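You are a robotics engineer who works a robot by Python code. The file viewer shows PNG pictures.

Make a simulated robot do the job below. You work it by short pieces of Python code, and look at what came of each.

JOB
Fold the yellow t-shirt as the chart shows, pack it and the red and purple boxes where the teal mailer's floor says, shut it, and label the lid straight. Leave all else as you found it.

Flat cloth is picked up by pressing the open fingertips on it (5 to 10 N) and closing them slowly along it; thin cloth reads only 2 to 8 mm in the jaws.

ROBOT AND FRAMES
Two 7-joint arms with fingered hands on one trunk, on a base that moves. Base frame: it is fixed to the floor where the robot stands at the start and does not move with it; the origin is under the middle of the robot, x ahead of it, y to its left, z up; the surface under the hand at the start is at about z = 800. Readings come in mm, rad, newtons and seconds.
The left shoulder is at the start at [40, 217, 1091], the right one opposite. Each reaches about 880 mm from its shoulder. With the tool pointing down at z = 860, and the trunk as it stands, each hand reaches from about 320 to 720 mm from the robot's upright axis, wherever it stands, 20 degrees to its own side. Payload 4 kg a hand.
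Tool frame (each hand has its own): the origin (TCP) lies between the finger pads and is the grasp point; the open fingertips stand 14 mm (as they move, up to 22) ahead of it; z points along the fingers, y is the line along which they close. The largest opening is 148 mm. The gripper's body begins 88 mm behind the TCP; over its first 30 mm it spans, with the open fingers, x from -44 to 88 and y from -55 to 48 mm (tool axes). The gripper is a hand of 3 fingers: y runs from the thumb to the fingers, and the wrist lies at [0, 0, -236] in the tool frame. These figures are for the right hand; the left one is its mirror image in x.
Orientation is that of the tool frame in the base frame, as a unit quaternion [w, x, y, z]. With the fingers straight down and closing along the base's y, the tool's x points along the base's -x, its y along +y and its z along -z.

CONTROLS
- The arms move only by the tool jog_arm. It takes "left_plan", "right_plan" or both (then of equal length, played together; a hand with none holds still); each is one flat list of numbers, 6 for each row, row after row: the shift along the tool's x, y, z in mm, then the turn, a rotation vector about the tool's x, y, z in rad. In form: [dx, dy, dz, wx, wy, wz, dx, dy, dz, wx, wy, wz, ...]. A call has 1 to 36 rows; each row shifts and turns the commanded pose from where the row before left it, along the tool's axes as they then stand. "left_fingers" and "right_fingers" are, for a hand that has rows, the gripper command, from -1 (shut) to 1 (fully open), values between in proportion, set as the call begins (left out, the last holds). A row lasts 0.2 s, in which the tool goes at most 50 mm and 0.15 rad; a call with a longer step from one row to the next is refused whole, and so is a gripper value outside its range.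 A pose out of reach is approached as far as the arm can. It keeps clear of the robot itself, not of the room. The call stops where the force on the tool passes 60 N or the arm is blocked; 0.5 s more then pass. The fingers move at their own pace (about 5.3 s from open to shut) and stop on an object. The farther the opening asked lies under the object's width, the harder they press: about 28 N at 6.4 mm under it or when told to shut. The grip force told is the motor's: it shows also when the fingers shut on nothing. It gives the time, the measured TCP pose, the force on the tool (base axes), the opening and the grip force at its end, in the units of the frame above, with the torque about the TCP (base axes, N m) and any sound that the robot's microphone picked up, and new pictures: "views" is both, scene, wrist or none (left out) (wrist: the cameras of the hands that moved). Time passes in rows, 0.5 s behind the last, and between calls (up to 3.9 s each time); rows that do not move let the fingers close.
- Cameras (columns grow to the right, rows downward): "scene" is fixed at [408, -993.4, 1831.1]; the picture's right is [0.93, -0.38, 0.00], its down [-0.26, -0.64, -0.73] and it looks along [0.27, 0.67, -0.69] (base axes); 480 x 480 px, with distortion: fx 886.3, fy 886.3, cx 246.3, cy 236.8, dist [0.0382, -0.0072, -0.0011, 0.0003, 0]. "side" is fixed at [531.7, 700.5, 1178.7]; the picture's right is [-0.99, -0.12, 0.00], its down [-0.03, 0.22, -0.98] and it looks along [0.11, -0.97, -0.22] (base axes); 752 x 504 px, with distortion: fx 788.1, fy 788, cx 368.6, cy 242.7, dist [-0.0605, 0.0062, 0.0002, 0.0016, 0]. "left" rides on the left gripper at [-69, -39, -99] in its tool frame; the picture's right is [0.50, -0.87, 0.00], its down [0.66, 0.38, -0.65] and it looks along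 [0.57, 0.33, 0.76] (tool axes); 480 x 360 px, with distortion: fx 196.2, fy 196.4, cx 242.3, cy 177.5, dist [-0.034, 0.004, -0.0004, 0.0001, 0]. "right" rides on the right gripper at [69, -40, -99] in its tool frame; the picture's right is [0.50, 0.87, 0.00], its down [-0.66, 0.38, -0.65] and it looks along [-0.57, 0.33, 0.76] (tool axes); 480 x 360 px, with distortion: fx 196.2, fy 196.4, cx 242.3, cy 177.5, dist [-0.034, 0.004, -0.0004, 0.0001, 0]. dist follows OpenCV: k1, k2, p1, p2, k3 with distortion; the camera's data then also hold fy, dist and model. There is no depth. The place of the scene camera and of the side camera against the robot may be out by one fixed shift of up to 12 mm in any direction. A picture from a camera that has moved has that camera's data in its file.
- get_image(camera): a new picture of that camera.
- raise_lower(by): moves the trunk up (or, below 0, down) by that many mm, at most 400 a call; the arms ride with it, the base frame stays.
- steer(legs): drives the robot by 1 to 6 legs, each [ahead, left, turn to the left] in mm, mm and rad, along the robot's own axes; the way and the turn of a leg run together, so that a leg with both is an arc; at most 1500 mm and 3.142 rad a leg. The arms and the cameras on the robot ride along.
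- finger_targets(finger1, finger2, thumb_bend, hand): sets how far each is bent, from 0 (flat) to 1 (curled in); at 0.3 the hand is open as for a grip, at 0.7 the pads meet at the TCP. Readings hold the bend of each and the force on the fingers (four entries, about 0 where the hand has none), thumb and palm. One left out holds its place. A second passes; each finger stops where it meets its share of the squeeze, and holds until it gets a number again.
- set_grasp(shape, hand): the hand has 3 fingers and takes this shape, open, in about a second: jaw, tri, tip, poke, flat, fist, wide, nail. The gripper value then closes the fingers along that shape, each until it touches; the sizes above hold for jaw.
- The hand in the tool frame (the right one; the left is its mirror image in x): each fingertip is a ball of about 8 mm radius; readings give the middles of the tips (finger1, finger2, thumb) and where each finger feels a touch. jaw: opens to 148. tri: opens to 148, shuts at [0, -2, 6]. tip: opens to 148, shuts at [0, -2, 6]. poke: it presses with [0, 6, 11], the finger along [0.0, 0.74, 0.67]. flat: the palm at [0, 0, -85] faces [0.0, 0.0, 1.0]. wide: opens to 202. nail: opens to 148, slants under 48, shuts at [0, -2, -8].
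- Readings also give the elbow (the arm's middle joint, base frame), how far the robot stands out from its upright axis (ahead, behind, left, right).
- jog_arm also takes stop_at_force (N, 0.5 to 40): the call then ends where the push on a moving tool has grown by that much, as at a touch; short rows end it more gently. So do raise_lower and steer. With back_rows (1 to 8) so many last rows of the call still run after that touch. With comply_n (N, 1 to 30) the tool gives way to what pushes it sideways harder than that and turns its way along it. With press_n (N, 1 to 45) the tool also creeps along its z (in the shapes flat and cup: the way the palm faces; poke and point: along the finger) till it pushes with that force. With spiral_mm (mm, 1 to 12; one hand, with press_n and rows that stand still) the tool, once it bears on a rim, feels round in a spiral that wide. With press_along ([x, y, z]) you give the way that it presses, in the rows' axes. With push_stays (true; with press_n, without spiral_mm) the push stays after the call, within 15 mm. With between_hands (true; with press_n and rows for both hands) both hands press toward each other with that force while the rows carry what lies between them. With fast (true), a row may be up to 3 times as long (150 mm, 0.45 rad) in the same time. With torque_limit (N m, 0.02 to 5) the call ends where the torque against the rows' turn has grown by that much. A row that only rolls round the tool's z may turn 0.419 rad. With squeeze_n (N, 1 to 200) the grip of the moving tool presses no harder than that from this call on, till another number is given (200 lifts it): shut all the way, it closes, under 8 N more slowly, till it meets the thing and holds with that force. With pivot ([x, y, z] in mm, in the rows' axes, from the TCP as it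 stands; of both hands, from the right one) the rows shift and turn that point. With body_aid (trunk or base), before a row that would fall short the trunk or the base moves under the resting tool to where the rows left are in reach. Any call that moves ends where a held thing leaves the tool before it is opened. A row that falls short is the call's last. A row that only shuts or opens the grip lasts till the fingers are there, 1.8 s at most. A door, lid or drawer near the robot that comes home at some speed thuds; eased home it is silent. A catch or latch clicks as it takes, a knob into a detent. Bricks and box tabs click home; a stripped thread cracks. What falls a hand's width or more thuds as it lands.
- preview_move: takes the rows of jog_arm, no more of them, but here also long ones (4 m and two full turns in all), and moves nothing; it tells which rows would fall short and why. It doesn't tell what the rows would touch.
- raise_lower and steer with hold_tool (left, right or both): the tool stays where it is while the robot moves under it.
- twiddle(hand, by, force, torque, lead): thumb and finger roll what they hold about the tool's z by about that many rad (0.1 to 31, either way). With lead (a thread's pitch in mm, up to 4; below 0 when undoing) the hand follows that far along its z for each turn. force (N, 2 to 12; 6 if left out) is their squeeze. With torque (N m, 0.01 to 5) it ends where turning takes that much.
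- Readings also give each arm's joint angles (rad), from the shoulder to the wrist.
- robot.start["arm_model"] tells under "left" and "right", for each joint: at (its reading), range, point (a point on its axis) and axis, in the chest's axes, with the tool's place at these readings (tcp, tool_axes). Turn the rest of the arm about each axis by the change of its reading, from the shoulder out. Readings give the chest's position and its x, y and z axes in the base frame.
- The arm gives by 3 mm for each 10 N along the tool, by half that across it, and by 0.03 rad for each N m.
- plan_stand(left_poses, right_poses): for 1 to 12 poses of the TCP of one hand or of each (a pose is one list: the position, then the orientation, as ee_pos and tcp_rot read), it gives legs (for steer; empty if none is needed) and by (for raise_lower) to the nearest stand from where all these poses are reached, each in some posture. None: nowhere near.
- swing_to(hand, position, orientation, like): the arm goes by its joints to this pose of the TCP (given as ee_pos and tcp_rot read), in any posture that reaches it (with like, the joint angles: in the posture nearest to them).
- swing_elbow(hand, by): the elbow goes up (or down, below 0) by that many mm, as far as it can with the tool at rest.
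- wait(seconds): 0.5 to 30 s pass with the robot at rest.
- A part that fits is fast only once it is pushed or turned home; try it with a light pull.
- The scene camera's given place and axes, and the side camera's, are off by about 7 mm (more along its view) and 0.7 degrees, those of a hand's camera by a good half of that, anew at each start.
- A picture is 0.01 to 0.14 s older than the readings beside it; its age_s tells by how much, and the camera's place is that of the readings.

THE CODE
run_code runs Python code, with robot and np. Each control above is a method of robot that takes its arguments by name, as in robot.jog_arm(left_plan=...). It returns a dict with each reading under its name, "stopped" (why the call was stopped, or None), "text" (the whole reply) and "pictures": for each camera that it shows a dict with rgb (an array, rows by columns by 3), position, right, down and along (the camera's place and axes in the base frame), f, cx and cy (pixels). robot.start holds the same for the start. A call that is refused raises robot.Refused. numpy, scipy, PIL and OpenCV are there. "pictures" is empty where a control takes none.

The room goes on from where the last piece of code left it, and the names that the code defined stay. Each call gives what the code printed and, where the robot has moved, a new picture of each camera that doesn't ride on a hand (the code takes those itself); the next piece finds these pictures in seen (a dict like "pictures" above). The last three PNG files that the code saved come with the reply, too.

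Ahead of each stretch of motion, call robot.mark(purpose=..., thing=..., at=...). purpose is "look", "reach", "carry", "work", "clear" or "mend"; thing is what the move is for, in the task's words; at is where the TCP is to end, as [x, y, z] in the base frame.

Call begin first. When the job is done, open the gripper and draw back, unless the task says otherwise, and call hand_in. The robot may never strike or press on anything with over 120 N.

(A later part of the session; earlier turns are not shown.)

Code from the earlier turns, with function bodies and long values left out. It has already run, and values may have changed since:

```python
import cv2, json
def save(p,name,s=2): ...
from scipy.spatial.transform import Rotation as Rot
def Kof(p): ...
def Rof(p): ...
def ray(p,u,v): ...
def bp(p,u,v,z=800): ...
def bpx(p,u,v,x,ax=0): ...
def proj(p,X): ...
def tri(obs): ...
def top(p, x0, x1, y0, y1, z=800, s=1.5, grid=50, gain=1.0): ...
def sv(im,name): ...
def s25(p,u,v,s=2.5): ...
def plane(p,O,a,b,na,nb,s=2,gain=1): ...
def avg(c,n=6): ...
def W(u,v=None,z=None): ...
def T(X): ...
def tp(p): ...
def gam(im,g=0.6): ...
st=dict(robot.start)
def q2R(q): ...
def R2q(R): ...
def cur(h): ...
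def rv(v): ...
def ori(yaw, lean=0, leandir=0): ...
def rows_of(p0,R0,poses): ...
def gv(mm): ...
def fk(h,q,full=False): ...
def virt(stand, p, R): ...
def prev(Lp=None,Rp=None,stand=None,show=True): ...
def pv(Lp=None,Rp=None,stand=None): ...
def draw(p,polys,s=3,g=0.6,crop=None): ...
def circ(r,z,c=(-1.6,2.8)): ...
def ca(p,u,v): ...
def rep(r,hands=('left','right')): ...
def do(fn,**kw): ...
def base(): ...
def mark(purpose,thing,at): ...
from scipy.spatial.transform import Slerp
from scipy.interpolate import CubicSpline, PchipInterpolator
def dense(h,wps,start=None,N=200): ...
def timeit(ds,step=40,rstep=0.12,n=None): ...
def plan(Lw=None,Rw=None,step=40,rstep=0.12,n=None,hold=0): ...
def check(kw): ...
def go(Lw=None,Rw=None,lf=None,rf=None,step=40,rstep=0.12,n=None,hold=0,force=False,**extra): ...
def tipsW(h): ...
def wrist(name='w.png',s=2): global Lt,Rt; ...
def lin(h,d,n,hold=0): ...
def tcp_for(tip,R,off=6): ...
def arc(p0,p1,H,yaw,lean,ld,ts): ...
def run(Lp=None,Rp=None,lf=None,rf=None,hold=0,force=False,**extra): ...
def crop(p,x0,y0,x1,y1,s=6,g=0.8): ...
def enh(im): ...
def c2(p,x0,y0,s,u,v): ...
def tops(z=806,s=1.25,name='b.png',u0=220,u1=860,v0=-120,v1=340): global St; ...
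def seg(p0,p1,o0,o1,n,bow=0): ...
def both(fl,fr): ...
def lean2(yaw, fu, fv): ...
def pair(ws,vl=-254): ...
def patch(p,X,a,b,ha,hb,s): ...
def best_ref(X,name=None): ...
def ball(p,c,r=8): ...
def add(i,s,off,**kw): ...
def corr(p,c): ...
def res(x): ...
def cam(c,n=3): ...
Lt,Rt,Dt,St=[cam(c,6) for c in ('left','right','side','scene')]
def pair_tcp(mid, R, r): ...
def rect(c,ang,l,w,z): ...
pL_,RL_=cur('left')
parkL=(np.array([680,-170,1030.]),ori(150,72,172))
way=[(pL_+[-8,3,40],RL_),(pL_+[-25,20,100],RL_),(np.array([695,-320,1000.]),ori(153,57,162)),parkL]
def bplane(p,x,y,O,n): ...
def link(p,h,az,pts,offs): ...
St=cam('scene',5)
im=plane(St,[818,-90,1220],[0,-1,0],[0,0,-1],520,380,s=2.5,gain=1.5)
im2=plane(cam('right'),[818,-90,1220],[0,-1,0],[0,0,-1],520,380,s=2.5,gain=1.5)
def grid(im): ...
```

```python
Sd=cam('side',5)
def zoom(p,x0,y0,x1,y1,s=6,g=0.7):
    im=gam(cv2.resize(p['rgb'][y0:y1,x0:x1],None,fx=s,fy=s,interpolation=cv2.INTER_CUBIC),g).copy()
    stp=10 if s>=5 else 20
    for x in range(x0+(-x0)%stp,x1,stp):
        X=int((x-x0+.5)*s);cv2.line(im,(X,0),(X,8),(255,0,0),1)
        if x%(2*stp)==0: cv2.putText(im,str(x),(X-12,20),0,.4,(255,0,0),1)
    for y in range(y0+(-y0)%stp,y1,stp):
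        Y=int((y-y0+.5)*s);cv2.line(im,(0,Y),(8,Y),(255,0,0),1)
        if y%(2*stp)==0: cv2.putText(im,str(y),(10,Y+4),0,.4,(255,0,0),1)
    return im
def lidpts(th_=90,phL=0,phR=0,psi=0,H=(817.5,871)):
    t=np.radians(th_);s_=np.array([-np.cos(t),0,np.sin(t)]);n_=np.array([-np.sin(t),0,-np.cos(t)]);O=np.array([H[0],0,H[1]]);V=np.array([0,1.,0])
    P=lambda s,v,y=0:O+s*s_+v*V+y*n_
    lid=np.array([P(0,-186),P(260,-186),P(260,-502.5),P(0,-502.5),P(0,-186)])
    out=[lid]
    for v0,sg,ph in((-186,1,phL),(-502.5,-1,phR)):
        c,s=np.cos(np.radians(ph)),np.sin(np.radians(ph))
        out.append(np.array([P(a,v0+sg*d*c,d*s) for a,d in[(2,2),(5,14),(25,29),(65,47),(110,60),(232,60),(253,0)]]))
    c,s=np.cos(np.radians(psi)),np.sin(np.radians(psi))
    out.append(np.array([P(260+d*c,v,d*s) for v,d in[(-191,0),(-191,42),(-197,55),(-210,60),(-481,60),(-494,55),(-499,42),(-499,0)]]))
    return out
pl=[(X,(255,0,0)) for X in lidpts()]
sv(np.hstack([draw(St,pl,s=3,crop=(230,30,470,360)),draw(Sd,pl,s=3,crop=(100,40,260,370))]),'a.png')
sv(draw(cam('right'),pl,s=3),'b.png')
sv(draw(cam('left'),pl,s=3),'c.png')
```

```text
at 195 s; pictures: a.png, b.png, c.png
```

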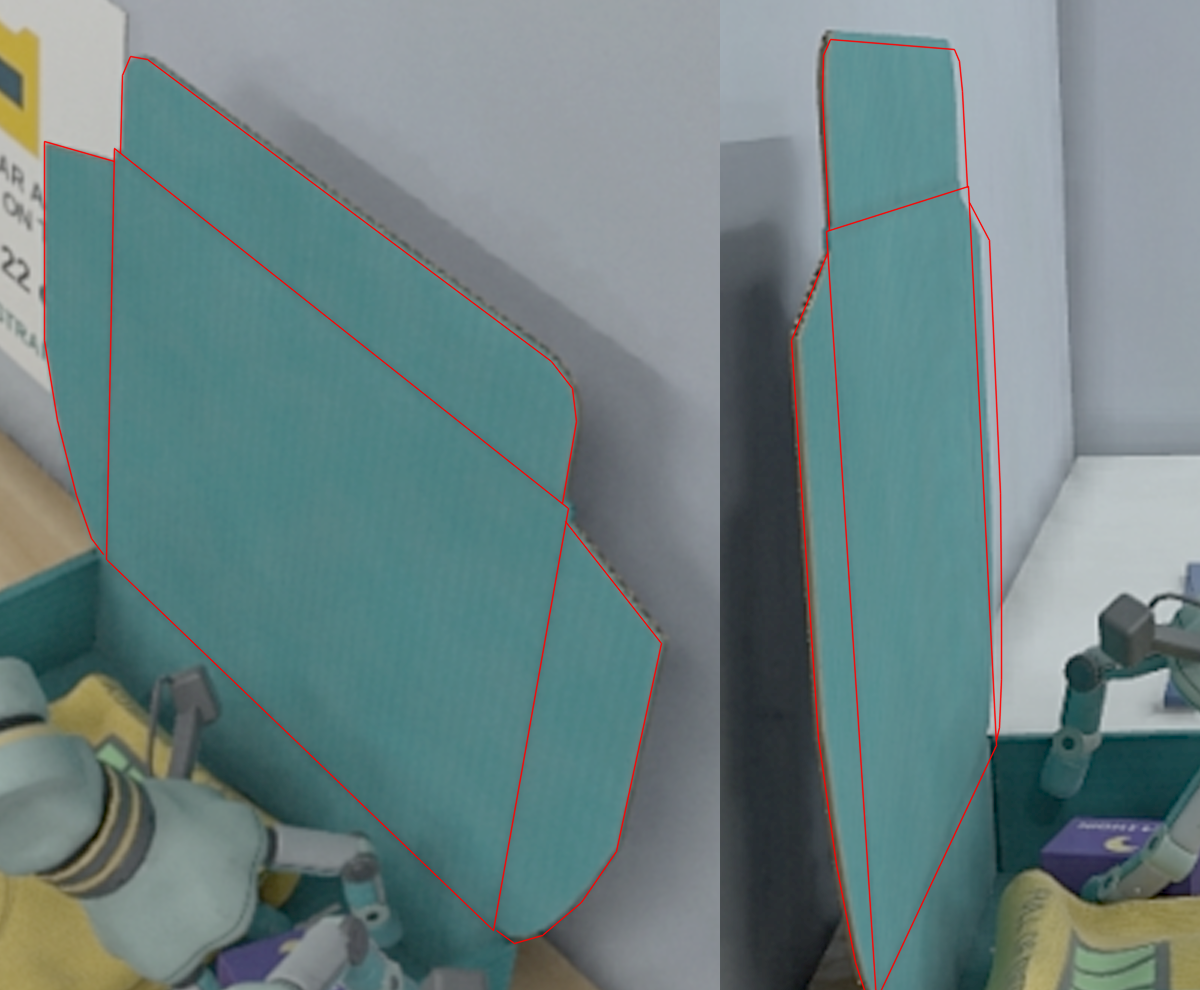

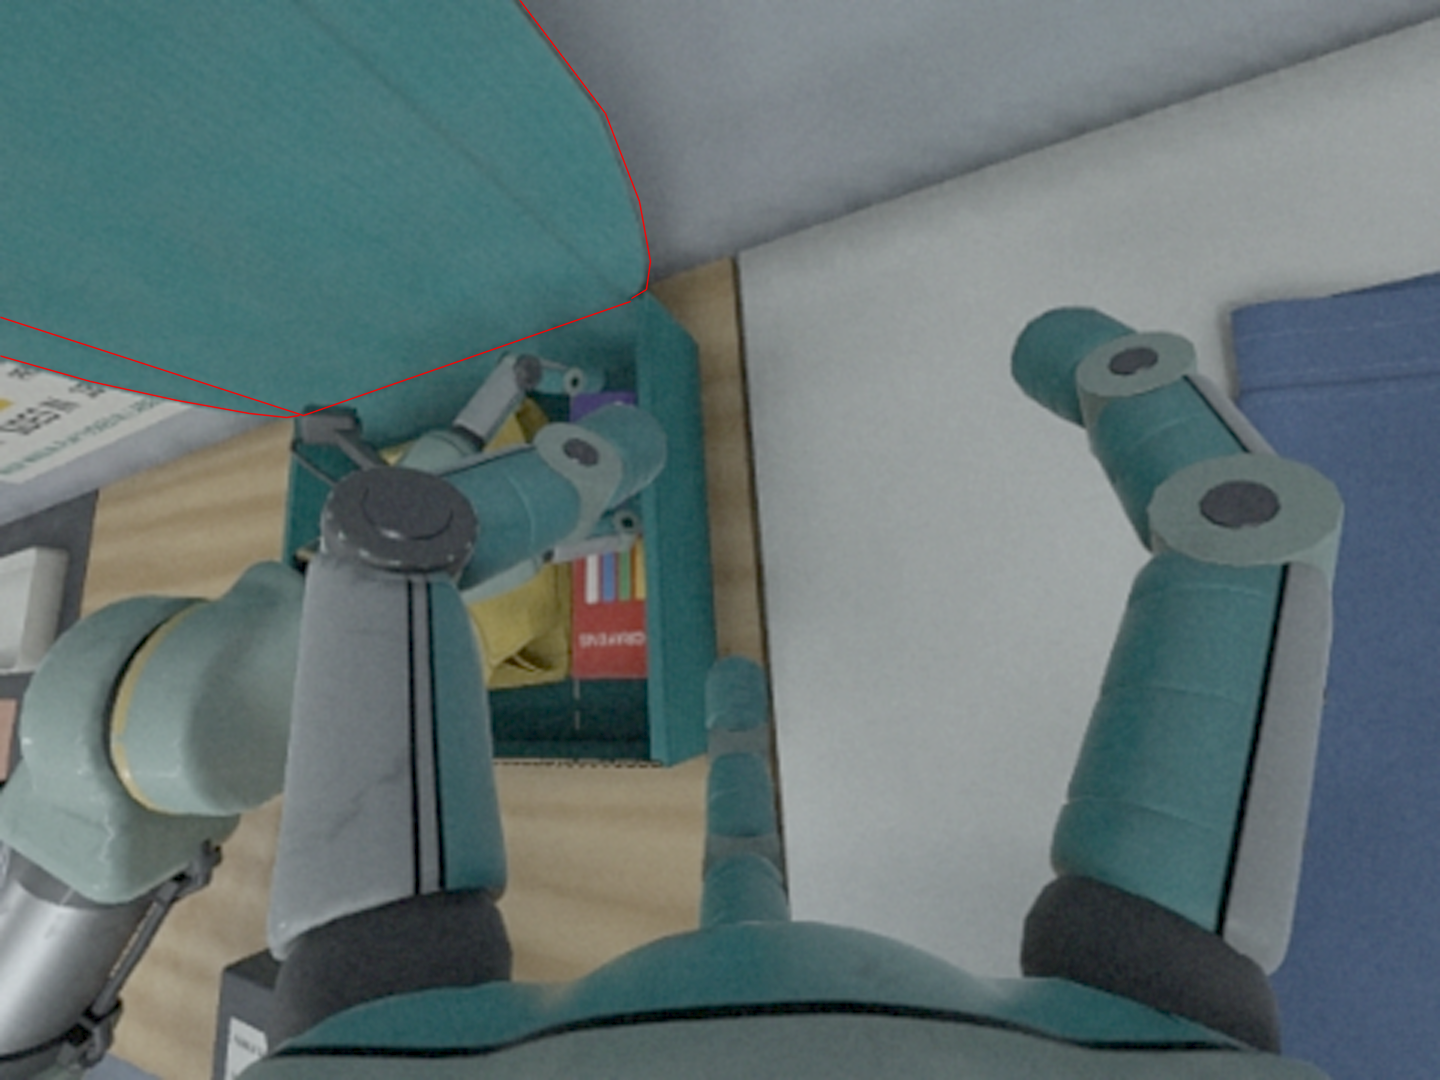

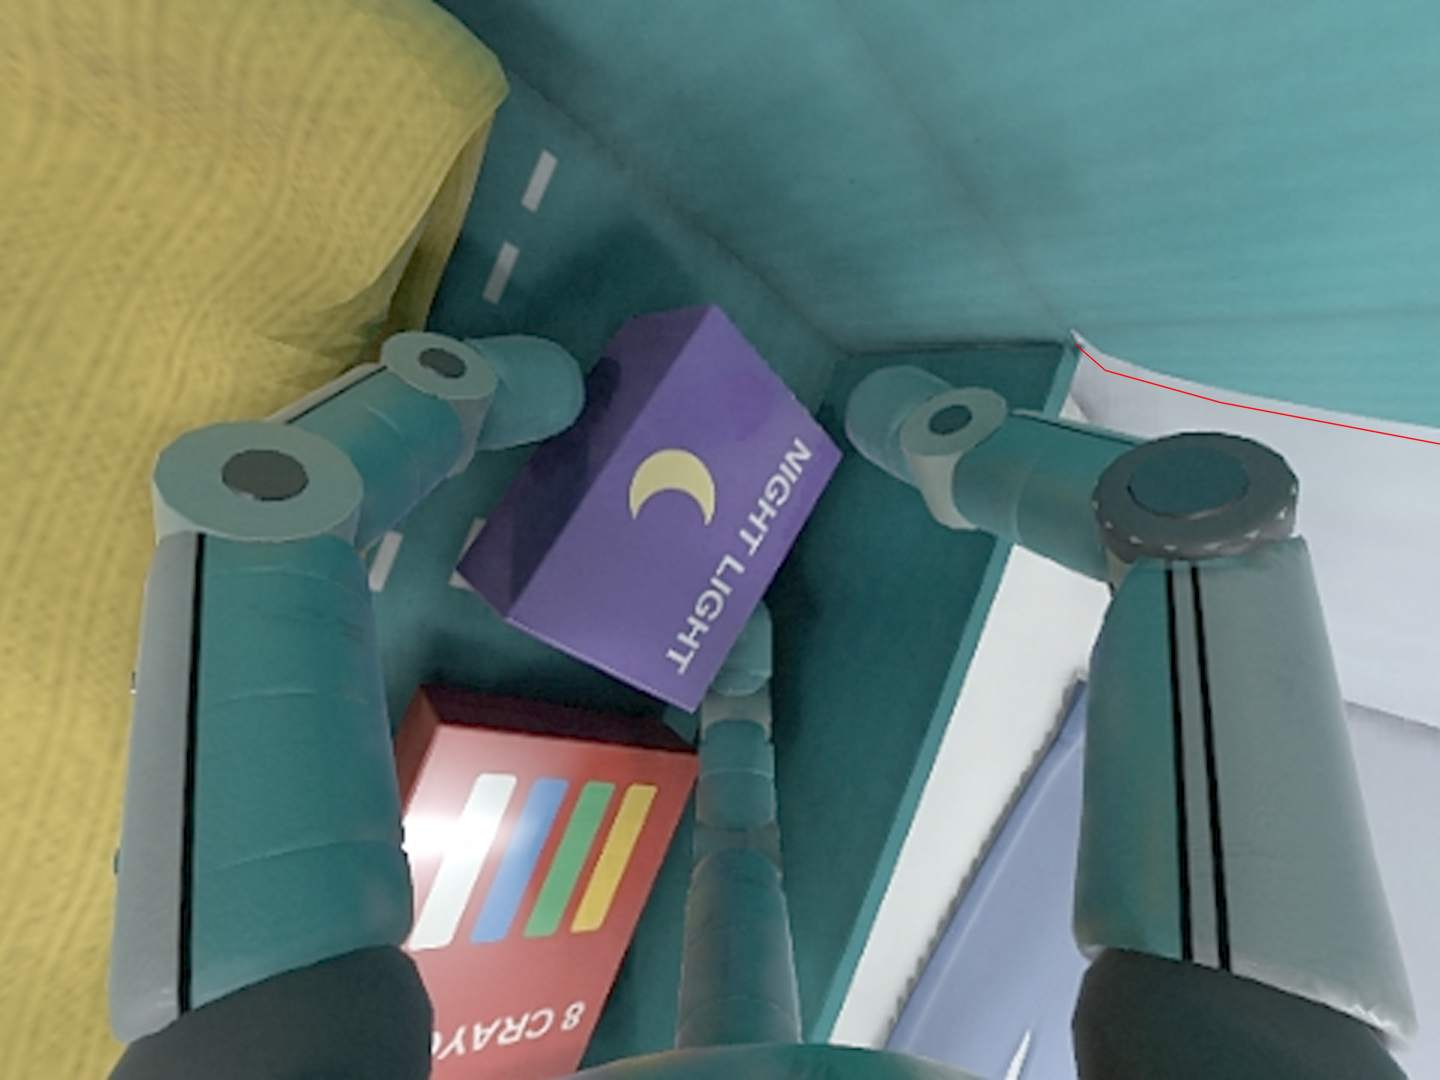

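```python
SG={'left':1,'right':-1}
def fchain(r):
    k1=np.interp(r,[-20,8,30,36,70,82],[42,48,55,57,66,70]);z1=np.interp(r,[8,36,70],[-42,-46,-52])
    k2=np.interp(r,[-20,8,30,36,70,82],[0,23,40,45,72,80]);z2=np.interp(r,[8,36,70],[-11,-14,-18])
    P=np.array([[r,6,9.3],[k2,z2,10.3],[k1,z1,12.5],[38,-95,14]])
    t=np.linspace(0,3,31);return np.array([np.interp(t,range(4),P[:,j]) for j in range(3)]).T
def handpts(h,p,R,rs):  # rs: finger1, finger2, thumb radii -> list of arrays [x,y,z,rad]
    out=[]
    for az,r in zip((30,150,270),rs):
        e=np.array([-SG[h]*np.cos(np.radians(az)),np.sin(np.radians(az)),0]);c=fchain(r)
        out.append(np.c_[p+(c[:,:1]*e+c[:,1:2]*[0,0,1])@R.T,c[:,2]])
    out.append(np.c_[p+np.array([[-SG[h]*76,-44,-108],[0,0,-135]])@R.T,[24,55]])
    return out
def oriH(h,al,be,rho=0):
    a,b=np.radians(al),np.radians(be);s=SG[h]
    z=np.array([np.cos(b)*np.cos(a),-s*np.cos(b)*np.sin(a),-np.sin(b)])
    e=np.array([np.sin(a),s*np.cos(a),0]);up=np.cross(z,e)*s
    e=np.cos(np.radians(rho))*e+np.sin(np.radians(rho))*up
    x=rv(z*np.radians(-150 if h=='left' else -30))@e
    return np.array([x,np.cross(z,x),z]).T
CR={'left':(818.0,-186.),'right':(820.0,-502.)}
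def xy(h,X): return np.c_[SG[h]*(X[:,1]-CR[h][1]),CR[h][0]-X[:,0]]
def wingd(h,X,ph):
    q=xy(h,X);d=np.array([np.cos(np.radians(ph)),np.sin(np.radians(ph))]);t=np.clip(q@d,0,60)
    return (np.linalg.norm(q-t[:,None]*d,axis=1)-X[:,3]-1.5)
def poseH(h,x,y,z,al,be,rH):
    R=oriH(h,al,be);Hp=np.array([CR[h][0]-y,CR[h][1]+SG[h]*x,z])
    return Hp-R@np.array([-SG[h]*rH*.866,rH*.5,6]),R
rH=34;be=27;zH=1030;rs=(rH,82,82)
keys=[(84,40,42),(80,0,42),(72,-15,42),(60,-15,41),(55,-8,35),(51,2,28),(45,14,20),(36,26,13),(25,36,8),(12,42,6),(0,43,6),(-8,42,6)]
ph=0
for x,y,al in keys:
    p,R=poseH('left',x,y,zH,al,be,rH);hp=handpts('left',p,R,rs)
    while wingd('left',hp[0],ph).min()<0 and ph<140: ph+=1
    i=wingd('left',hp[0],ph).argmin()
    print((x,y,al),'phi',ph,'contact idx',i,'upper S',xy('left',hp[2])[0].round(),hp[2][0,2].round(),'minY',(xy('left',hp[2])[:,1]-hp[2][:,3]).min().round(),'lower S',xy('left',hp[1])[0].round(),'clr',wingd('left',hp[1],ph).min().round(),'cam',xy('left',hp[3])[0].round(),hp[3][0,2].round(),'wrist',(p-236*R[:,2]).round())
print(st['left_fingertips'],st['right_fingertips'])
```

```text
(84, 40, 42) phi 0 contact idx 0 upper S [ 7. 66.] 1093.0 minY 57.0 lower S [ 50. 114.] clr 103.0 cam [136.  83.] 1150.0 wrist [ 595.   17. 1140.]
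(80, 0, 42) phi 0 contact idx 0 upper S [ 3. 26.] 1093.0 minY 17.0 lower S [46. 74.] clr 63.0 cam [132.  43.] 1150.0 wrist [ 635.   13. 1140.]
(72, -15, 42) phi 0 contact idx 0 upper S [-5. 11.] 1093.0 minY 2.0 lower S [38. 59.] clr 48.0 cam [124.  28.] 1150.0 wrist [ 650.    5. 1140.]
(60, -15, 41) phi 0 contact idx 3 upper S [-18.  10.] 1093.0 minY 1.0 lower S [25. 59.] clr 48.0 cam [111.  29.] 1150.0 wrist [ 648.  -10. 1140.]
(55, -8, 35) phi 7 contact idx 6 upper S [-25.   9.] 1093.0 minY -1.0 lower S [12. 61.] clr 49.0 cam [101.  41.] 1150.0 wrist [ 630.  -35. 1140.]
(51, 2, 28) phi 20 contact idx 8 upper S [-30.   9.] 1093.0 minY -1.0 lower S [-0. 66.] clr 51.0 cam [91. 57.] 1150.0 wrist [ 610.  -64. 1140.]
(45, 14, 20) phi 35 contact idx 9 upper S [-37.   9.] 1093.0 minY 0.0 lower S [-14.  70.] clr 55.0 cam [77. 74.] 1150.0 wrist [ 590.  -99. 1140.]
(36, 26, 13) phi 51 contact idx 9 upper S [-44.  11.] 1093.0 minY 2.0 lower S [-30.  74.] clr 59.0 cam [61. 89.] 1150.0 wrist [ 574. -135. 1140.]
(25, 36, 8) phi 70 contact idx 0 upper S [-54.  15.] 1093.0 minY 5.0 lower S [-45.  78.] clr 58.0 cam [ 44. 101.] 1150.0 wrist [ 564. -165. 1140.]
(12, 42, 6) phi 89 contact idx 0 upper S [-66.  18.] 1093.0 minY 8.0 lower S [-59.  82.] clr 53.0 cam [ 29. 108.] 1150.0 wrist [ 558. -185. 1140.]
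(0, 43, 6) phi 105 contact idx 0 upper S [-78.  19.] 1093.0 minY 9.0 lower S [-71.  83.] clr 50.0 cam [ 17. 109.] 1150.0 wrist [ 557. -197. 1140.]
(-8, 42, 6) phi 116 contact idx 0 upper S [-86.  18.] 1093.0 minY 8.0 lower S [-79.  82.] clr 49.0 cam [  9. 108.] 1150.0 wrist [ 558. -205. 1140.]
[[-36.8, 20.8, 5.8], [38.1, 22.1, 6.2], [0.3, -32.8, 5.9]] [[59.9, 35.2, 6.5], [-60.1, 34.1, 6.1], [-0.1, -27.5, 6.4]]
at 195 s; pictures: none, as the robot has not moved
```

```python
rH=38;be=25;zH=1030;rs=(rH,82,82)
keys=[(84,45,36),(82,2,37),(74,-13,37),(61,-13,37),(56,-6,32),(51,4,25),(45,15,18),(36,27,12),(25,36,8),(12,41,7),(0,42,7),(-7,41,7)]
ph=0
for x,y,al in keys:
    p,R=poseH('left',x,y,zH,al,be,rH);hp=handpts('left',p,R,rs)
    while wingd('left',hp[0],ph).min()<0 and ph<140: ph+=1
    i=wingd('left',hp[0],ph).argmin()
    print((x,y,al),'phi',ph,'idx',i,'upper S',xy('left',hp[2])[0].round(),'minY',(xy('left',hp[2])[:,1]-hp[2][:,3]).min().round(),'clr',wingd('left',hp[1],ph).min().round())
PL=[poseH('left',x,y,zH,al,be,rH) for x,y,al in keys];PR=[poseH('right',x,y,zH,al,be,rH) for x,y,al in keys]
print(PL[0][0],PR[0][0])
pL_,RL_=cur('left')
midR=Slerp([0,1],Rot.from_matrix([RL_,PL[0][1]]))(0.5).as_matrix()
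wayL=[(pL_+[-8,3,40],RL_),(pL_+[-22,20,100],RL_),(np.array([715,-300,995.]),midR),PL[0]]
print(np.degrees(Rot.from_matrix(RL_.T@PL[0][1]).magnitude()),np.degrees(Rot.from_matrix(cur('right')[1].T@PR[0][1]).magnitude()))
pv(wayL+PL[1:],None);pv(None,PR)
pR_,RR_=cur('right')
pv(wayL+PL[1:],[(pR_,RR_)]*3+PR)
```

```text
(84, 45, 36) phi 0 idx 0 upper S [ 2. 67.] minY 58.0 clr 105.0
(82, 2, 37) phi 0 idx 0 upper S [ 1. 26.] minY 16.0 clr 63.0
(74, -13, 37) phi 0 idx 0 upper S [-7. 11.] minY 1.0 clr 48.0
(61, -13, 37) phi 0 idx 3 upper S [-20.  11.] minY 1.0 clr 48.0
(56, -6, 32) phi 10 idx 6 upper S [-27.  10.] minY 1.0 clr 49.0
(51, 4, 25) phi 23 idx 8 upper S [-33.  10.] minY 1.0 clr 52.0
(45, 15, 18) phi 37 idx 9 upper S [-39.  11.] minY 2.0 clr 56.0
(36, 27, 12) phi 53 idx 9 upper S [-48.  14.] minY 5.0 clr 61.0
(25, 36, 8) phi 70 idx 0 upper S [-57.  17.] minY 8.0 clr 62.0
(12, 41, 7) phi 89 idx 0 upper S [-70.  21.] minY 12.0 clr 56.0
(0, 42, 7) phi 105 idx 0 upper S [-82.  22.] minY 13.0 clr 53.0
(-7, 41, 7) phi 115 idx 0 upper S [-89.  21.] minY 12.0 clr 51.0
[ 746.26550643 -129.54580323 1032.53614702] [ 748.26550643 -558.45419677 1032.53614702]
43.017034900630634 23.364365196008613
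['every row is in reach']
['every row is in reach']
['every row is in reach']
at 195 s; pictures: scene, side
```

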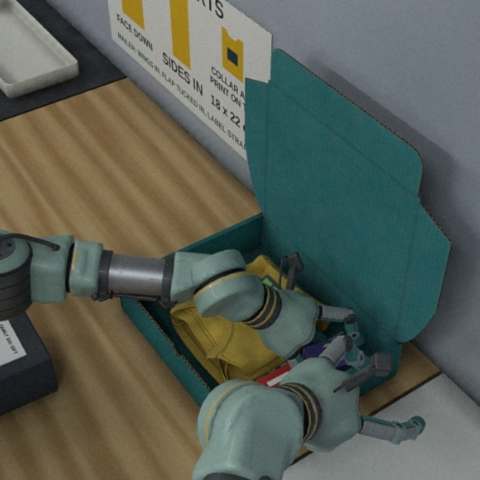

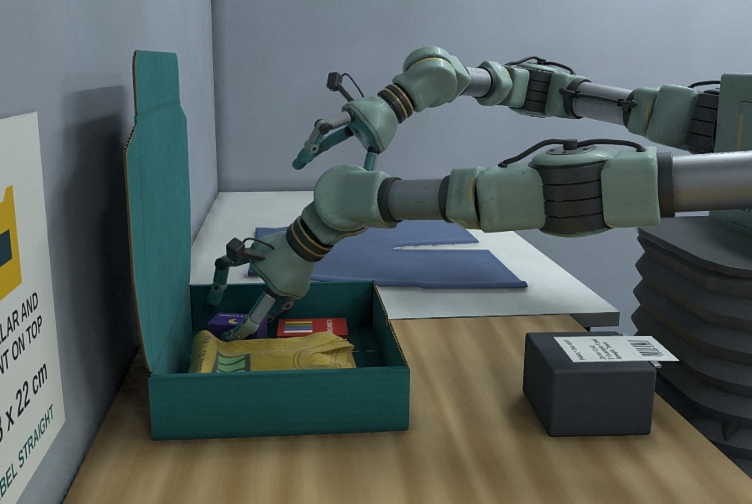

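```python
midRR=Slerp([0,1],Rot.from_matrix([RR_,PR[0][1]]))(0.4).as_matrix()
wayR=[(pR_,RR_),(pR_,RR_),(pR_*0.6+PR[0][0]*0.4,midRR),PR[0]]
mark('reach','mailer wings',PL[0][0])
go(wayL,wayR,step=35)
bH=0.3+(82-rH)/185
do('finger_targets',finger1=bH,finger2=0.3,thumb_bend=0.3,hand='left')
do('finger_targets',finger1=bH,finger2=0.3,thumb_bend=0.3,hand='right')
print(st['left_fingertips'],st['right_fingertips'],st['left_joint angles'],st['right_joint angles'])
print(xy('left',tipsW('left')).round(1),xy('right',tipsW('right')).round(1))
Lt,Rt=cam('left'),cam('right')
def dl(pl):
    out=[]
    for X,c in pl:
        out.append((np.vstack([np.linspace(a,b,12) for a,b in zip(X[:-1],X[1:])]),c))
    return out
sv(np.hstack([draw(Lt,dl(pl),s=2,g=0.9),draw(Rt,dl(pl),s=2)]),'w.png')
```

```text
rows 15
t 198.1 stopped None
left p [ 743.7 -126.7 1033. ] z [ 0.73 -0.53 -0.42] y [-0.    0.62 -0.79] F [-0.1  1.9 -0.2] w 50.7 gf 0.0 ff [0.1, 0.0, 0.1, 0.0, 0.0, 0.0] elb [ 316.  124. 1115.]
right p [ 748.2 -557.7 1032.8] z [ 0.74  0.53 -0.42] y [-0.   -0.62 -0.78] F [ 1.6 -2.9  4.1] w 71.7 gf 0.0 ff [0.0, 0.0, 0.1, 0.0, 0.0, 0.0] elb [ 306. -768. 1101.]
  > left joints allow a turn about the tool's z of: [2.094, -3.84]
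  > right joints allow a turn about the tool's z of: [5.236, -1.92]
t 199.4 stopped None
left p [ 743.9 -126.8 1032.7] z [ 0.74 -0.53 -0.42] y [-0.    0.62 -0.79] F [0.1 1.8 0. ] w 73.4 gf 0.0 ff [0.0, 0.1, 0.0, 0.0, 0.0, 0.0] elb [ 315.  123. 1115.]
right p [ 748.4 -557.6 1033.2] z [ 0.74  0.53 -0.42] y [-0.   -0.62 -0.78] F [ 1.3 -2.8  4. ] w 71.7 gf 0.1 ff [0.1, 0.1, 0.0, 0.1, 0.0, 0.0] elb [ 306. -768. 1101.]
  > left_mean force: [-0.28, 1.69, 0.18]
  > right_mean force: [2.17, -2.57, 3.94]
t 200.9 stopped None
left p [ 743.9 -126.7 1032.7] z [ 0.74 -0.53 -0.42] y [-0.    0.62 -0.79] F [-0.1  1.8  0.1] w 91.8 gf 0.0 ff [0.0, 0.0, 0.1, 0.1, 0.0, 0.0] elb [ 315.  123. 1115.]
right p [ 748.5 -557.6 1033.2] z [ 0.74  0.53 -0.42] y [-0.   -0.62 -0.78] F [ 1.4 -2.9  3.9] w 74.6 gf 0.0 ff [0.1, 0.0, 0.0, 0.0, 0.0, 0.1] elb [ 306. -768. 1101.]
  > left_mean force: [-0.3, 1.7, 0.18]
  > right_mean force: [2.12, -2.53, 3.93]
[[-35.2, 20.1, 6.0], [70.3, 39.6, 7.0], [0.4, -81.0, 6.9]] [[34.8, 19.8, 5.5], [-65.8, 37.3, 7.1], [-0.3, -62.8, 8.3]] [1.651, 0.733, -1.567, 1.306, -1.578, 0.585, -0.785] [1.595, 0.785, -1.452, 1.21, -1.459, 0.693, -1.063]
[[ 88.9  45.9]
 [ 39.3 116.7]
 [  5.3  69. ]] [[ 85.1  43.9]
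 [ 37.1 111. ]
 [ 12.   65.3]]
at 201 s; pictures: scene, side, w.png
```

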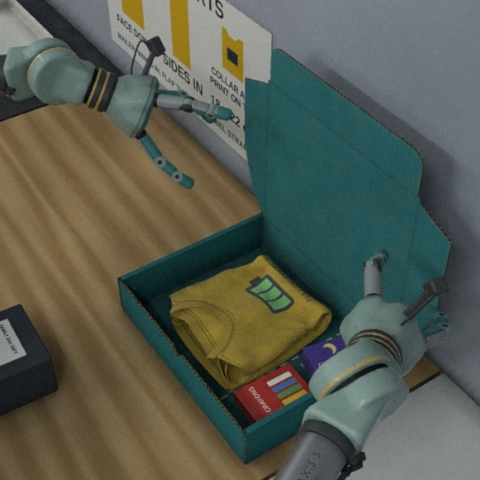

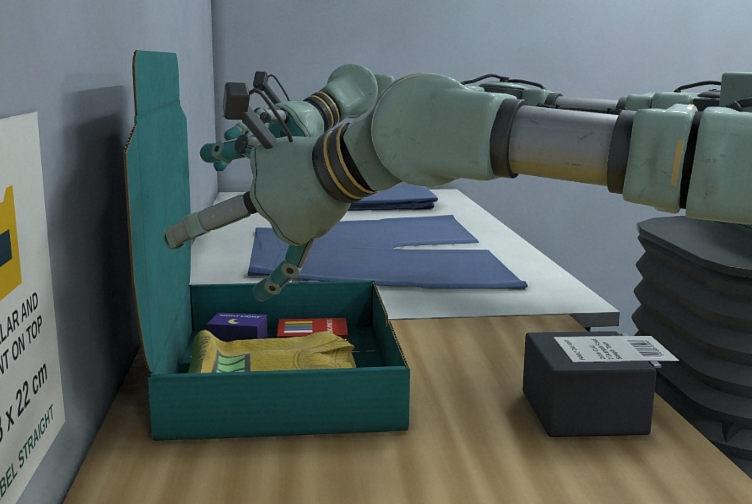

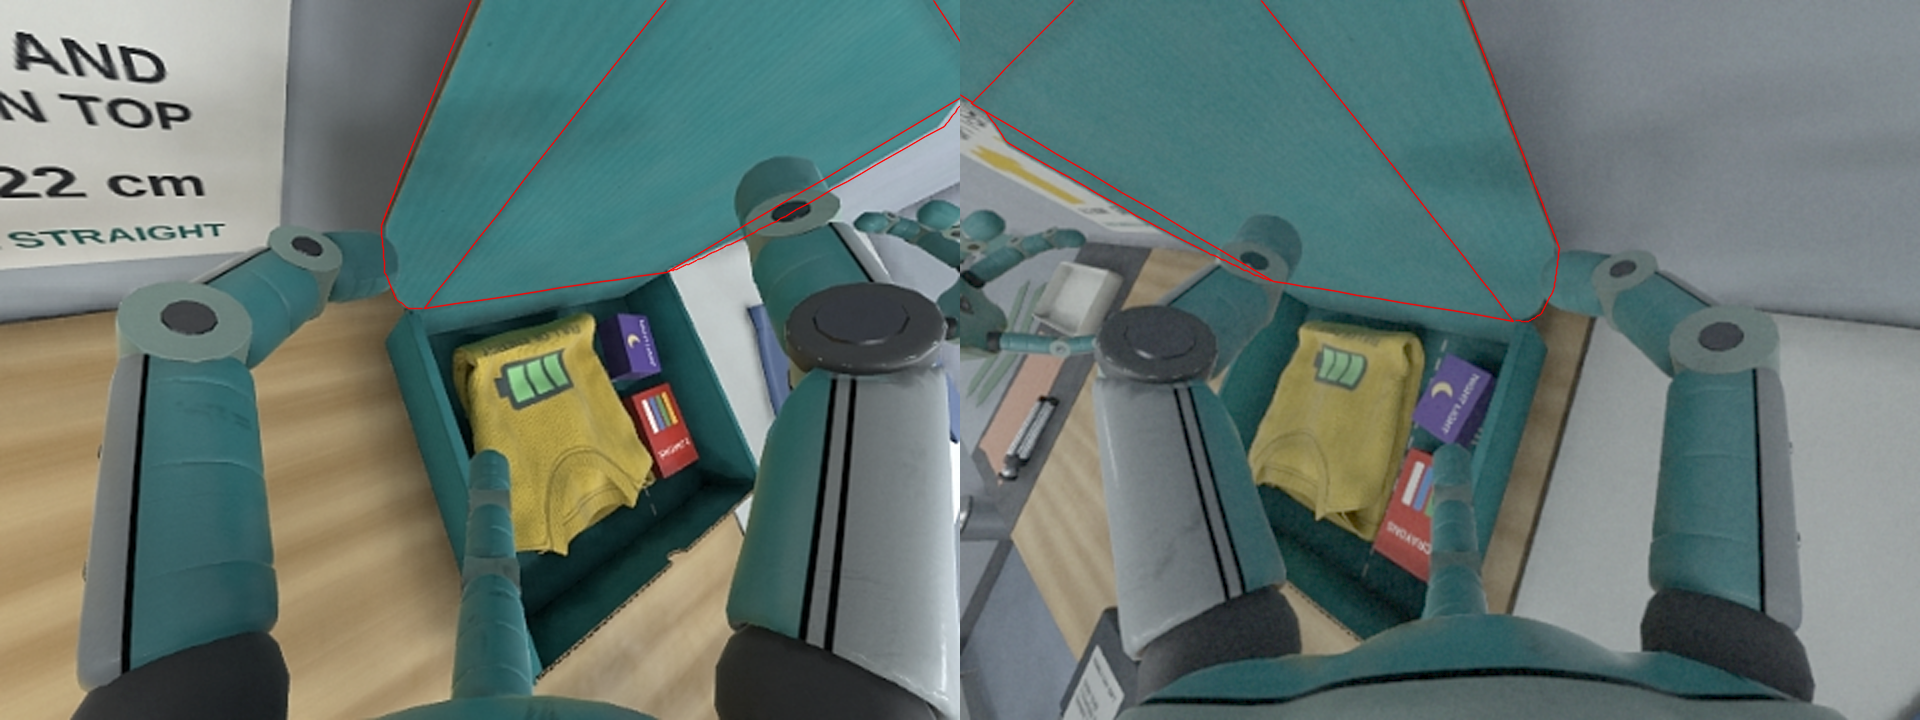

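```python
St=cam('scene',5)
ims=[top(p,540,840,-530,-160,z=825,s=2,gain=g) for p,g in((Lt,1.2),(St,1.5))]
sv(np.hstack(ims),'a.png')
```

```text
at 201 s; pictures: a.png
```

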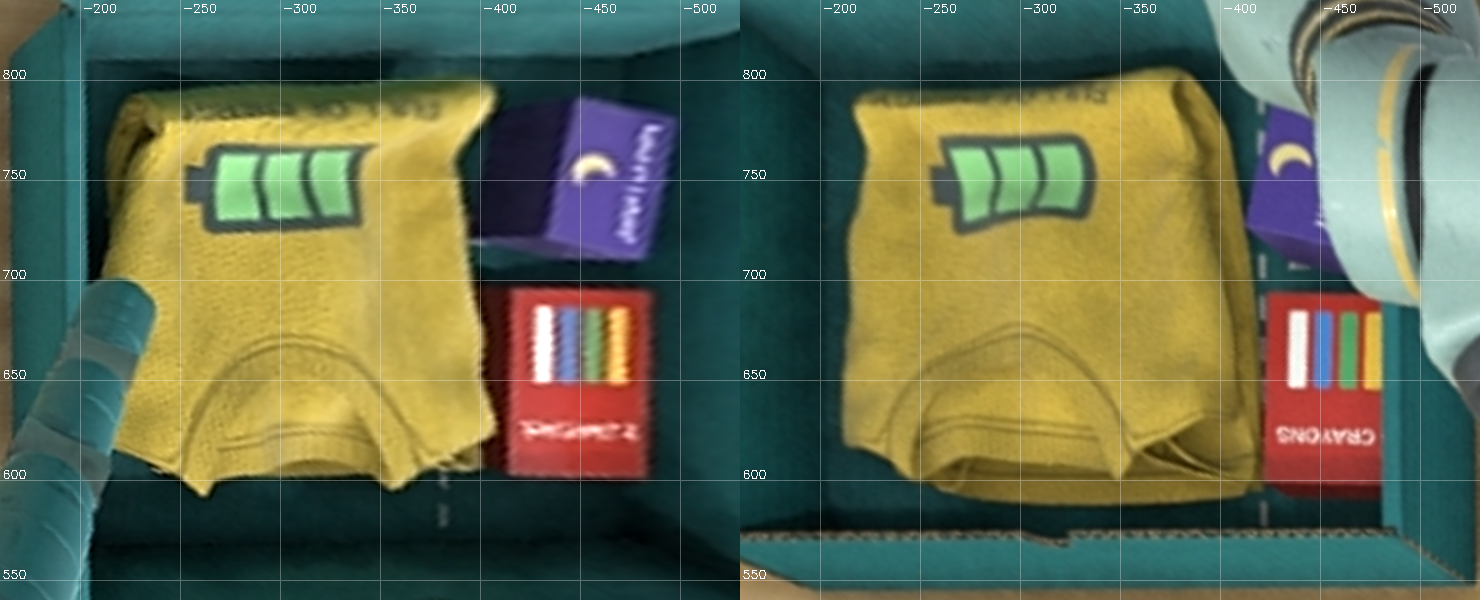

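```python
rH=40
def kint(keys,steps):
    keys=np.array(keys,float);k=np.arange(len(keys));f=PchipInterpolator(k,keys)
    t=np.concatenate([i+np.arange(1,n+1)/n for i,n in enumerate(steps)]);return f(t)
kk=kint(keys[:8],[3,2,2,1,1,1,1])
PL=[poseH('left',x,y,zH,al,be,rH) for x,y,al in kk];PR=[poseH('right',x,y,zH,al,be,rH) for x,y,al in kk]
mark('work','mailer wings',PL[-1][0])
run(PL,PR,stop_at_force=14)
print(xy('left',tipsW('left')).round(1),xy('right',tipsW('right')).round(1))
wrist()
```

```text
t 206.2 stopped None
left p [ 777.7 -186.1 1032.6] z [ 0.89 -0.19 -0.42] y [-0.24  0.57 -0.79] F [ 0.4  7.  -0.2] w 102.1 gf 2.3 ff [4.5, 0.1, 0.1, 0.0, 0.1, 0.0] elb [ 356.   47. 1152.]
right p [ 779.5 -502.  1033.5] z [ 0.89  0.2  -0.41] y [-0.24 -0.57 -0.79] F [ 0.1 -8.4  5.3] w 96.3 gf 3.4 ff [4.5, 0.1, 0.1, 0.0, 1.9, 0.0] elb [ 340. -715. 1141.]
  > left_touch: [[-40.1, 25.1, -9.0], -, -]
  > right_touch: [[40.0, 24.1, -7.8], -, [5.0, -89.8, 11.7]]
  > left joints allow a turn about the tool's z of: [4.363, -3.142]
  > right joints allow a turn about the tool's z of: [3.491, -4.363]
[[ 41.3  25.8]
 [-34.8  73.1]
 [-51.2  15.9]] [[ 41.4  25.4]
 [-34.6  72.4]
 [-47.9  15.5]]
at 206 s; pictures: scene, side, w.png
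```

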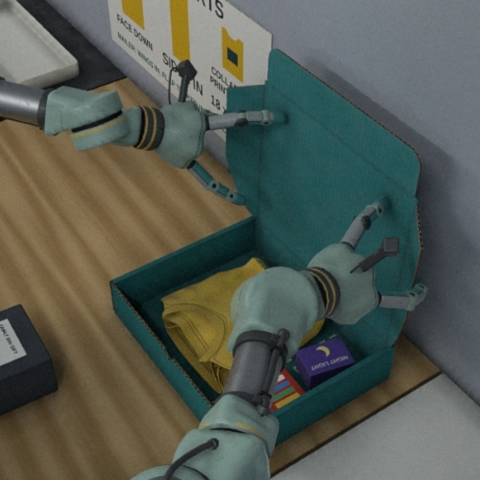

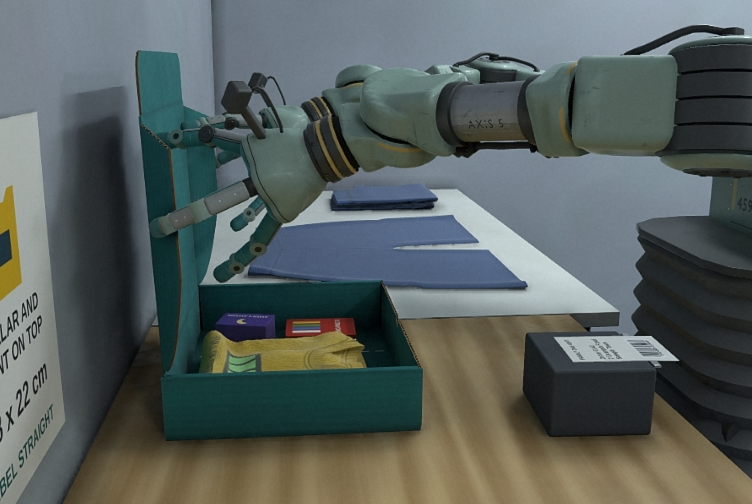

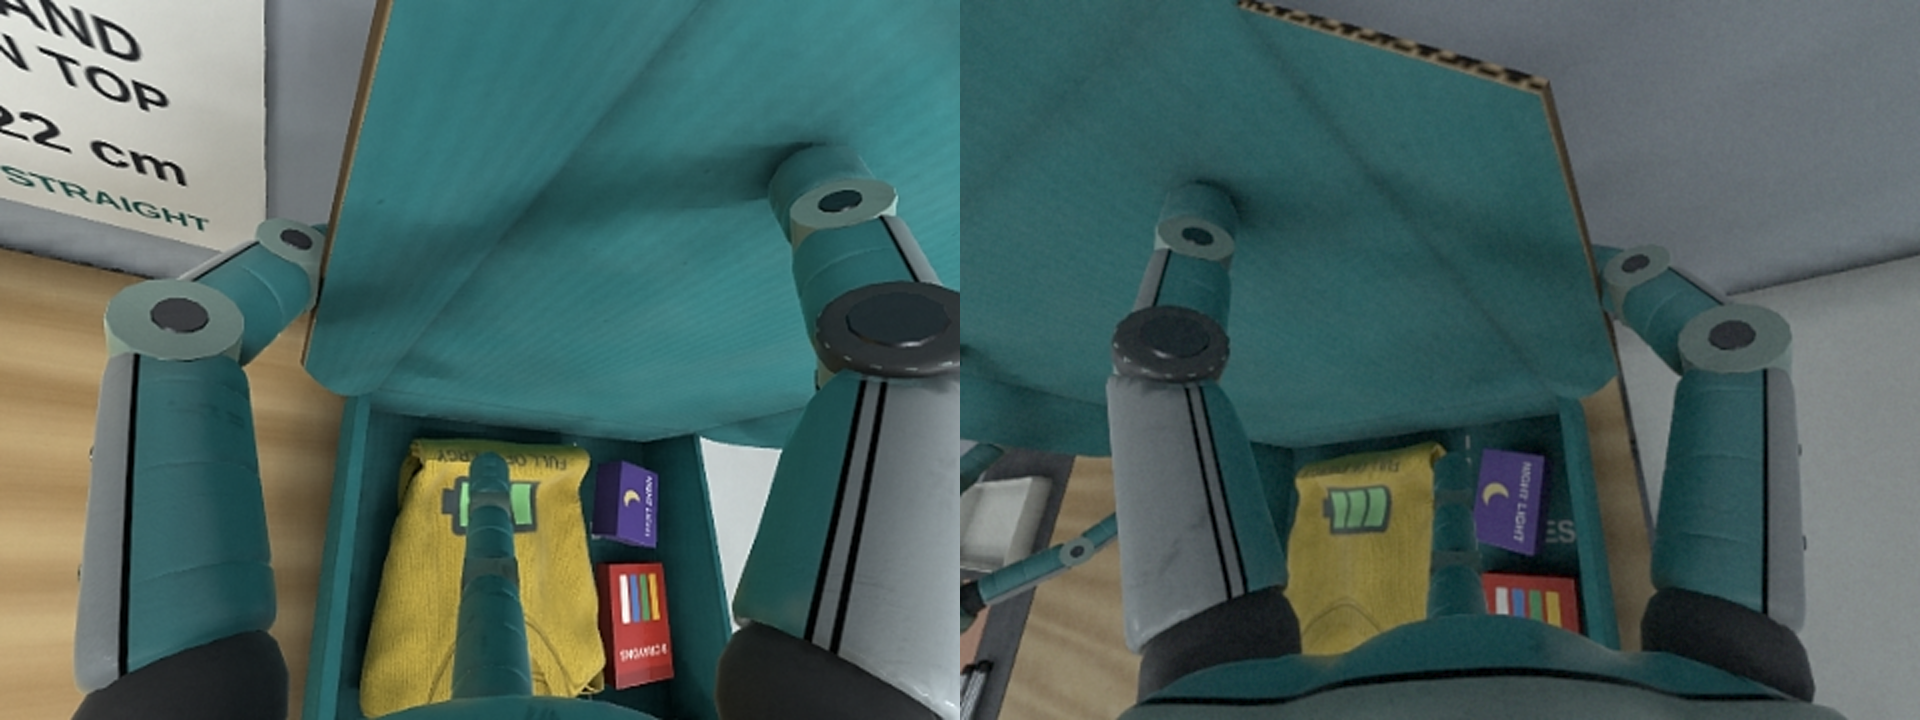

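```python
St=cam('scene',5);Sd=cam('side',5)
# mailer model: origin = middle of hinge line; m=(u,v,yaw deg,theta,phiL,phiR,psi)
def MM(m):
    u0,v0,yw,th_,phL,phR,psi=m;Q=rv([0,0,np.radians(yw)]);O=np.array([u0,v0,871.5])
    t=np.radians(th_);s_=Q@[-np.cos(t),0,np.sin(t)];n_=Q@[-np.sin(t),0,-np.cos(t)];V=Q@[0,1.,0];U=Q@[1.,0,0]
    P=lambda s,v,y=0:O+s*s_+v*V+y*n_
    d={'lid':np.array([P(0,158),P(261,158),P(261,-158),P(0,-158),P(0,158)])}
    for nm,sg,ph in(('wl',1,phL),('wr',-1,phR)):
        c,s=np.cos(np.radians(ph)),np.sin(np.radians(ph))
        d[nm]=np.array([P(a,sg*(158+w*c),w*s) for a,w in[(2,2),(5,14),(25,29),(65,47),(110,60),(232,60),(253,0)]])
    c,s=np.cos(np.radians(psi)),np.sin(np.radians(psi))
    d['flap']=np.array([P(261+w*c,v,w*s) for v,w in[(154,0),(154,42),(148,55),(135,60),(-135,60),(-148,55),(-154,42),(-154,0)]])
    B=lambda a,v,z:O+a*U+v*V+np.array([0,0,z-871.5])
    d['rim']=np.array([B(1,167.5,872),B(-264.5,167.5,872),B(-264.5,-167.5,872),B(1,-167.5,872)])
    d['foot']=np.array([B(1,167.5,872),B(1,167.5,800),B(-264.5,167.5,800),B(-264.5,167.5,872),B(-264.5,167.5,800),B(-264.5,-167.5,800),B(-264.5,-167.5,872),B(-264.5,-167.5,800),B(1,-167.5,800),B(1,-167.5,872)])
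    d['P']=P;d['B']=B;d['s']=s_;d['n']=n_;d['V']=V;d['U']=U
    return d
def ov(m,keys=('lid','wl','wr','flap','rim','foot')):
    d=MM(m);return dl([(d[k],(255,0,0)) for k in keys])
def show(m,wr=True):
    sv(np.hstack([draw(St,ov(m),s=2.4,crop=(90,30,470,480)),draw(Sd,ov(m),s=2.4,crop=(110,20,480,470))]),'a.png')
    if wr: sv(np.hstack([draw(Lt,ov(m),s=2,g=0.9),draw(Rt,ov(m),s=2)]),'w.png')
m=[803,-345,0.5,93,45,45,0]
show(m)
```

```text
at 206 s; pictures: a.png, w.png
```

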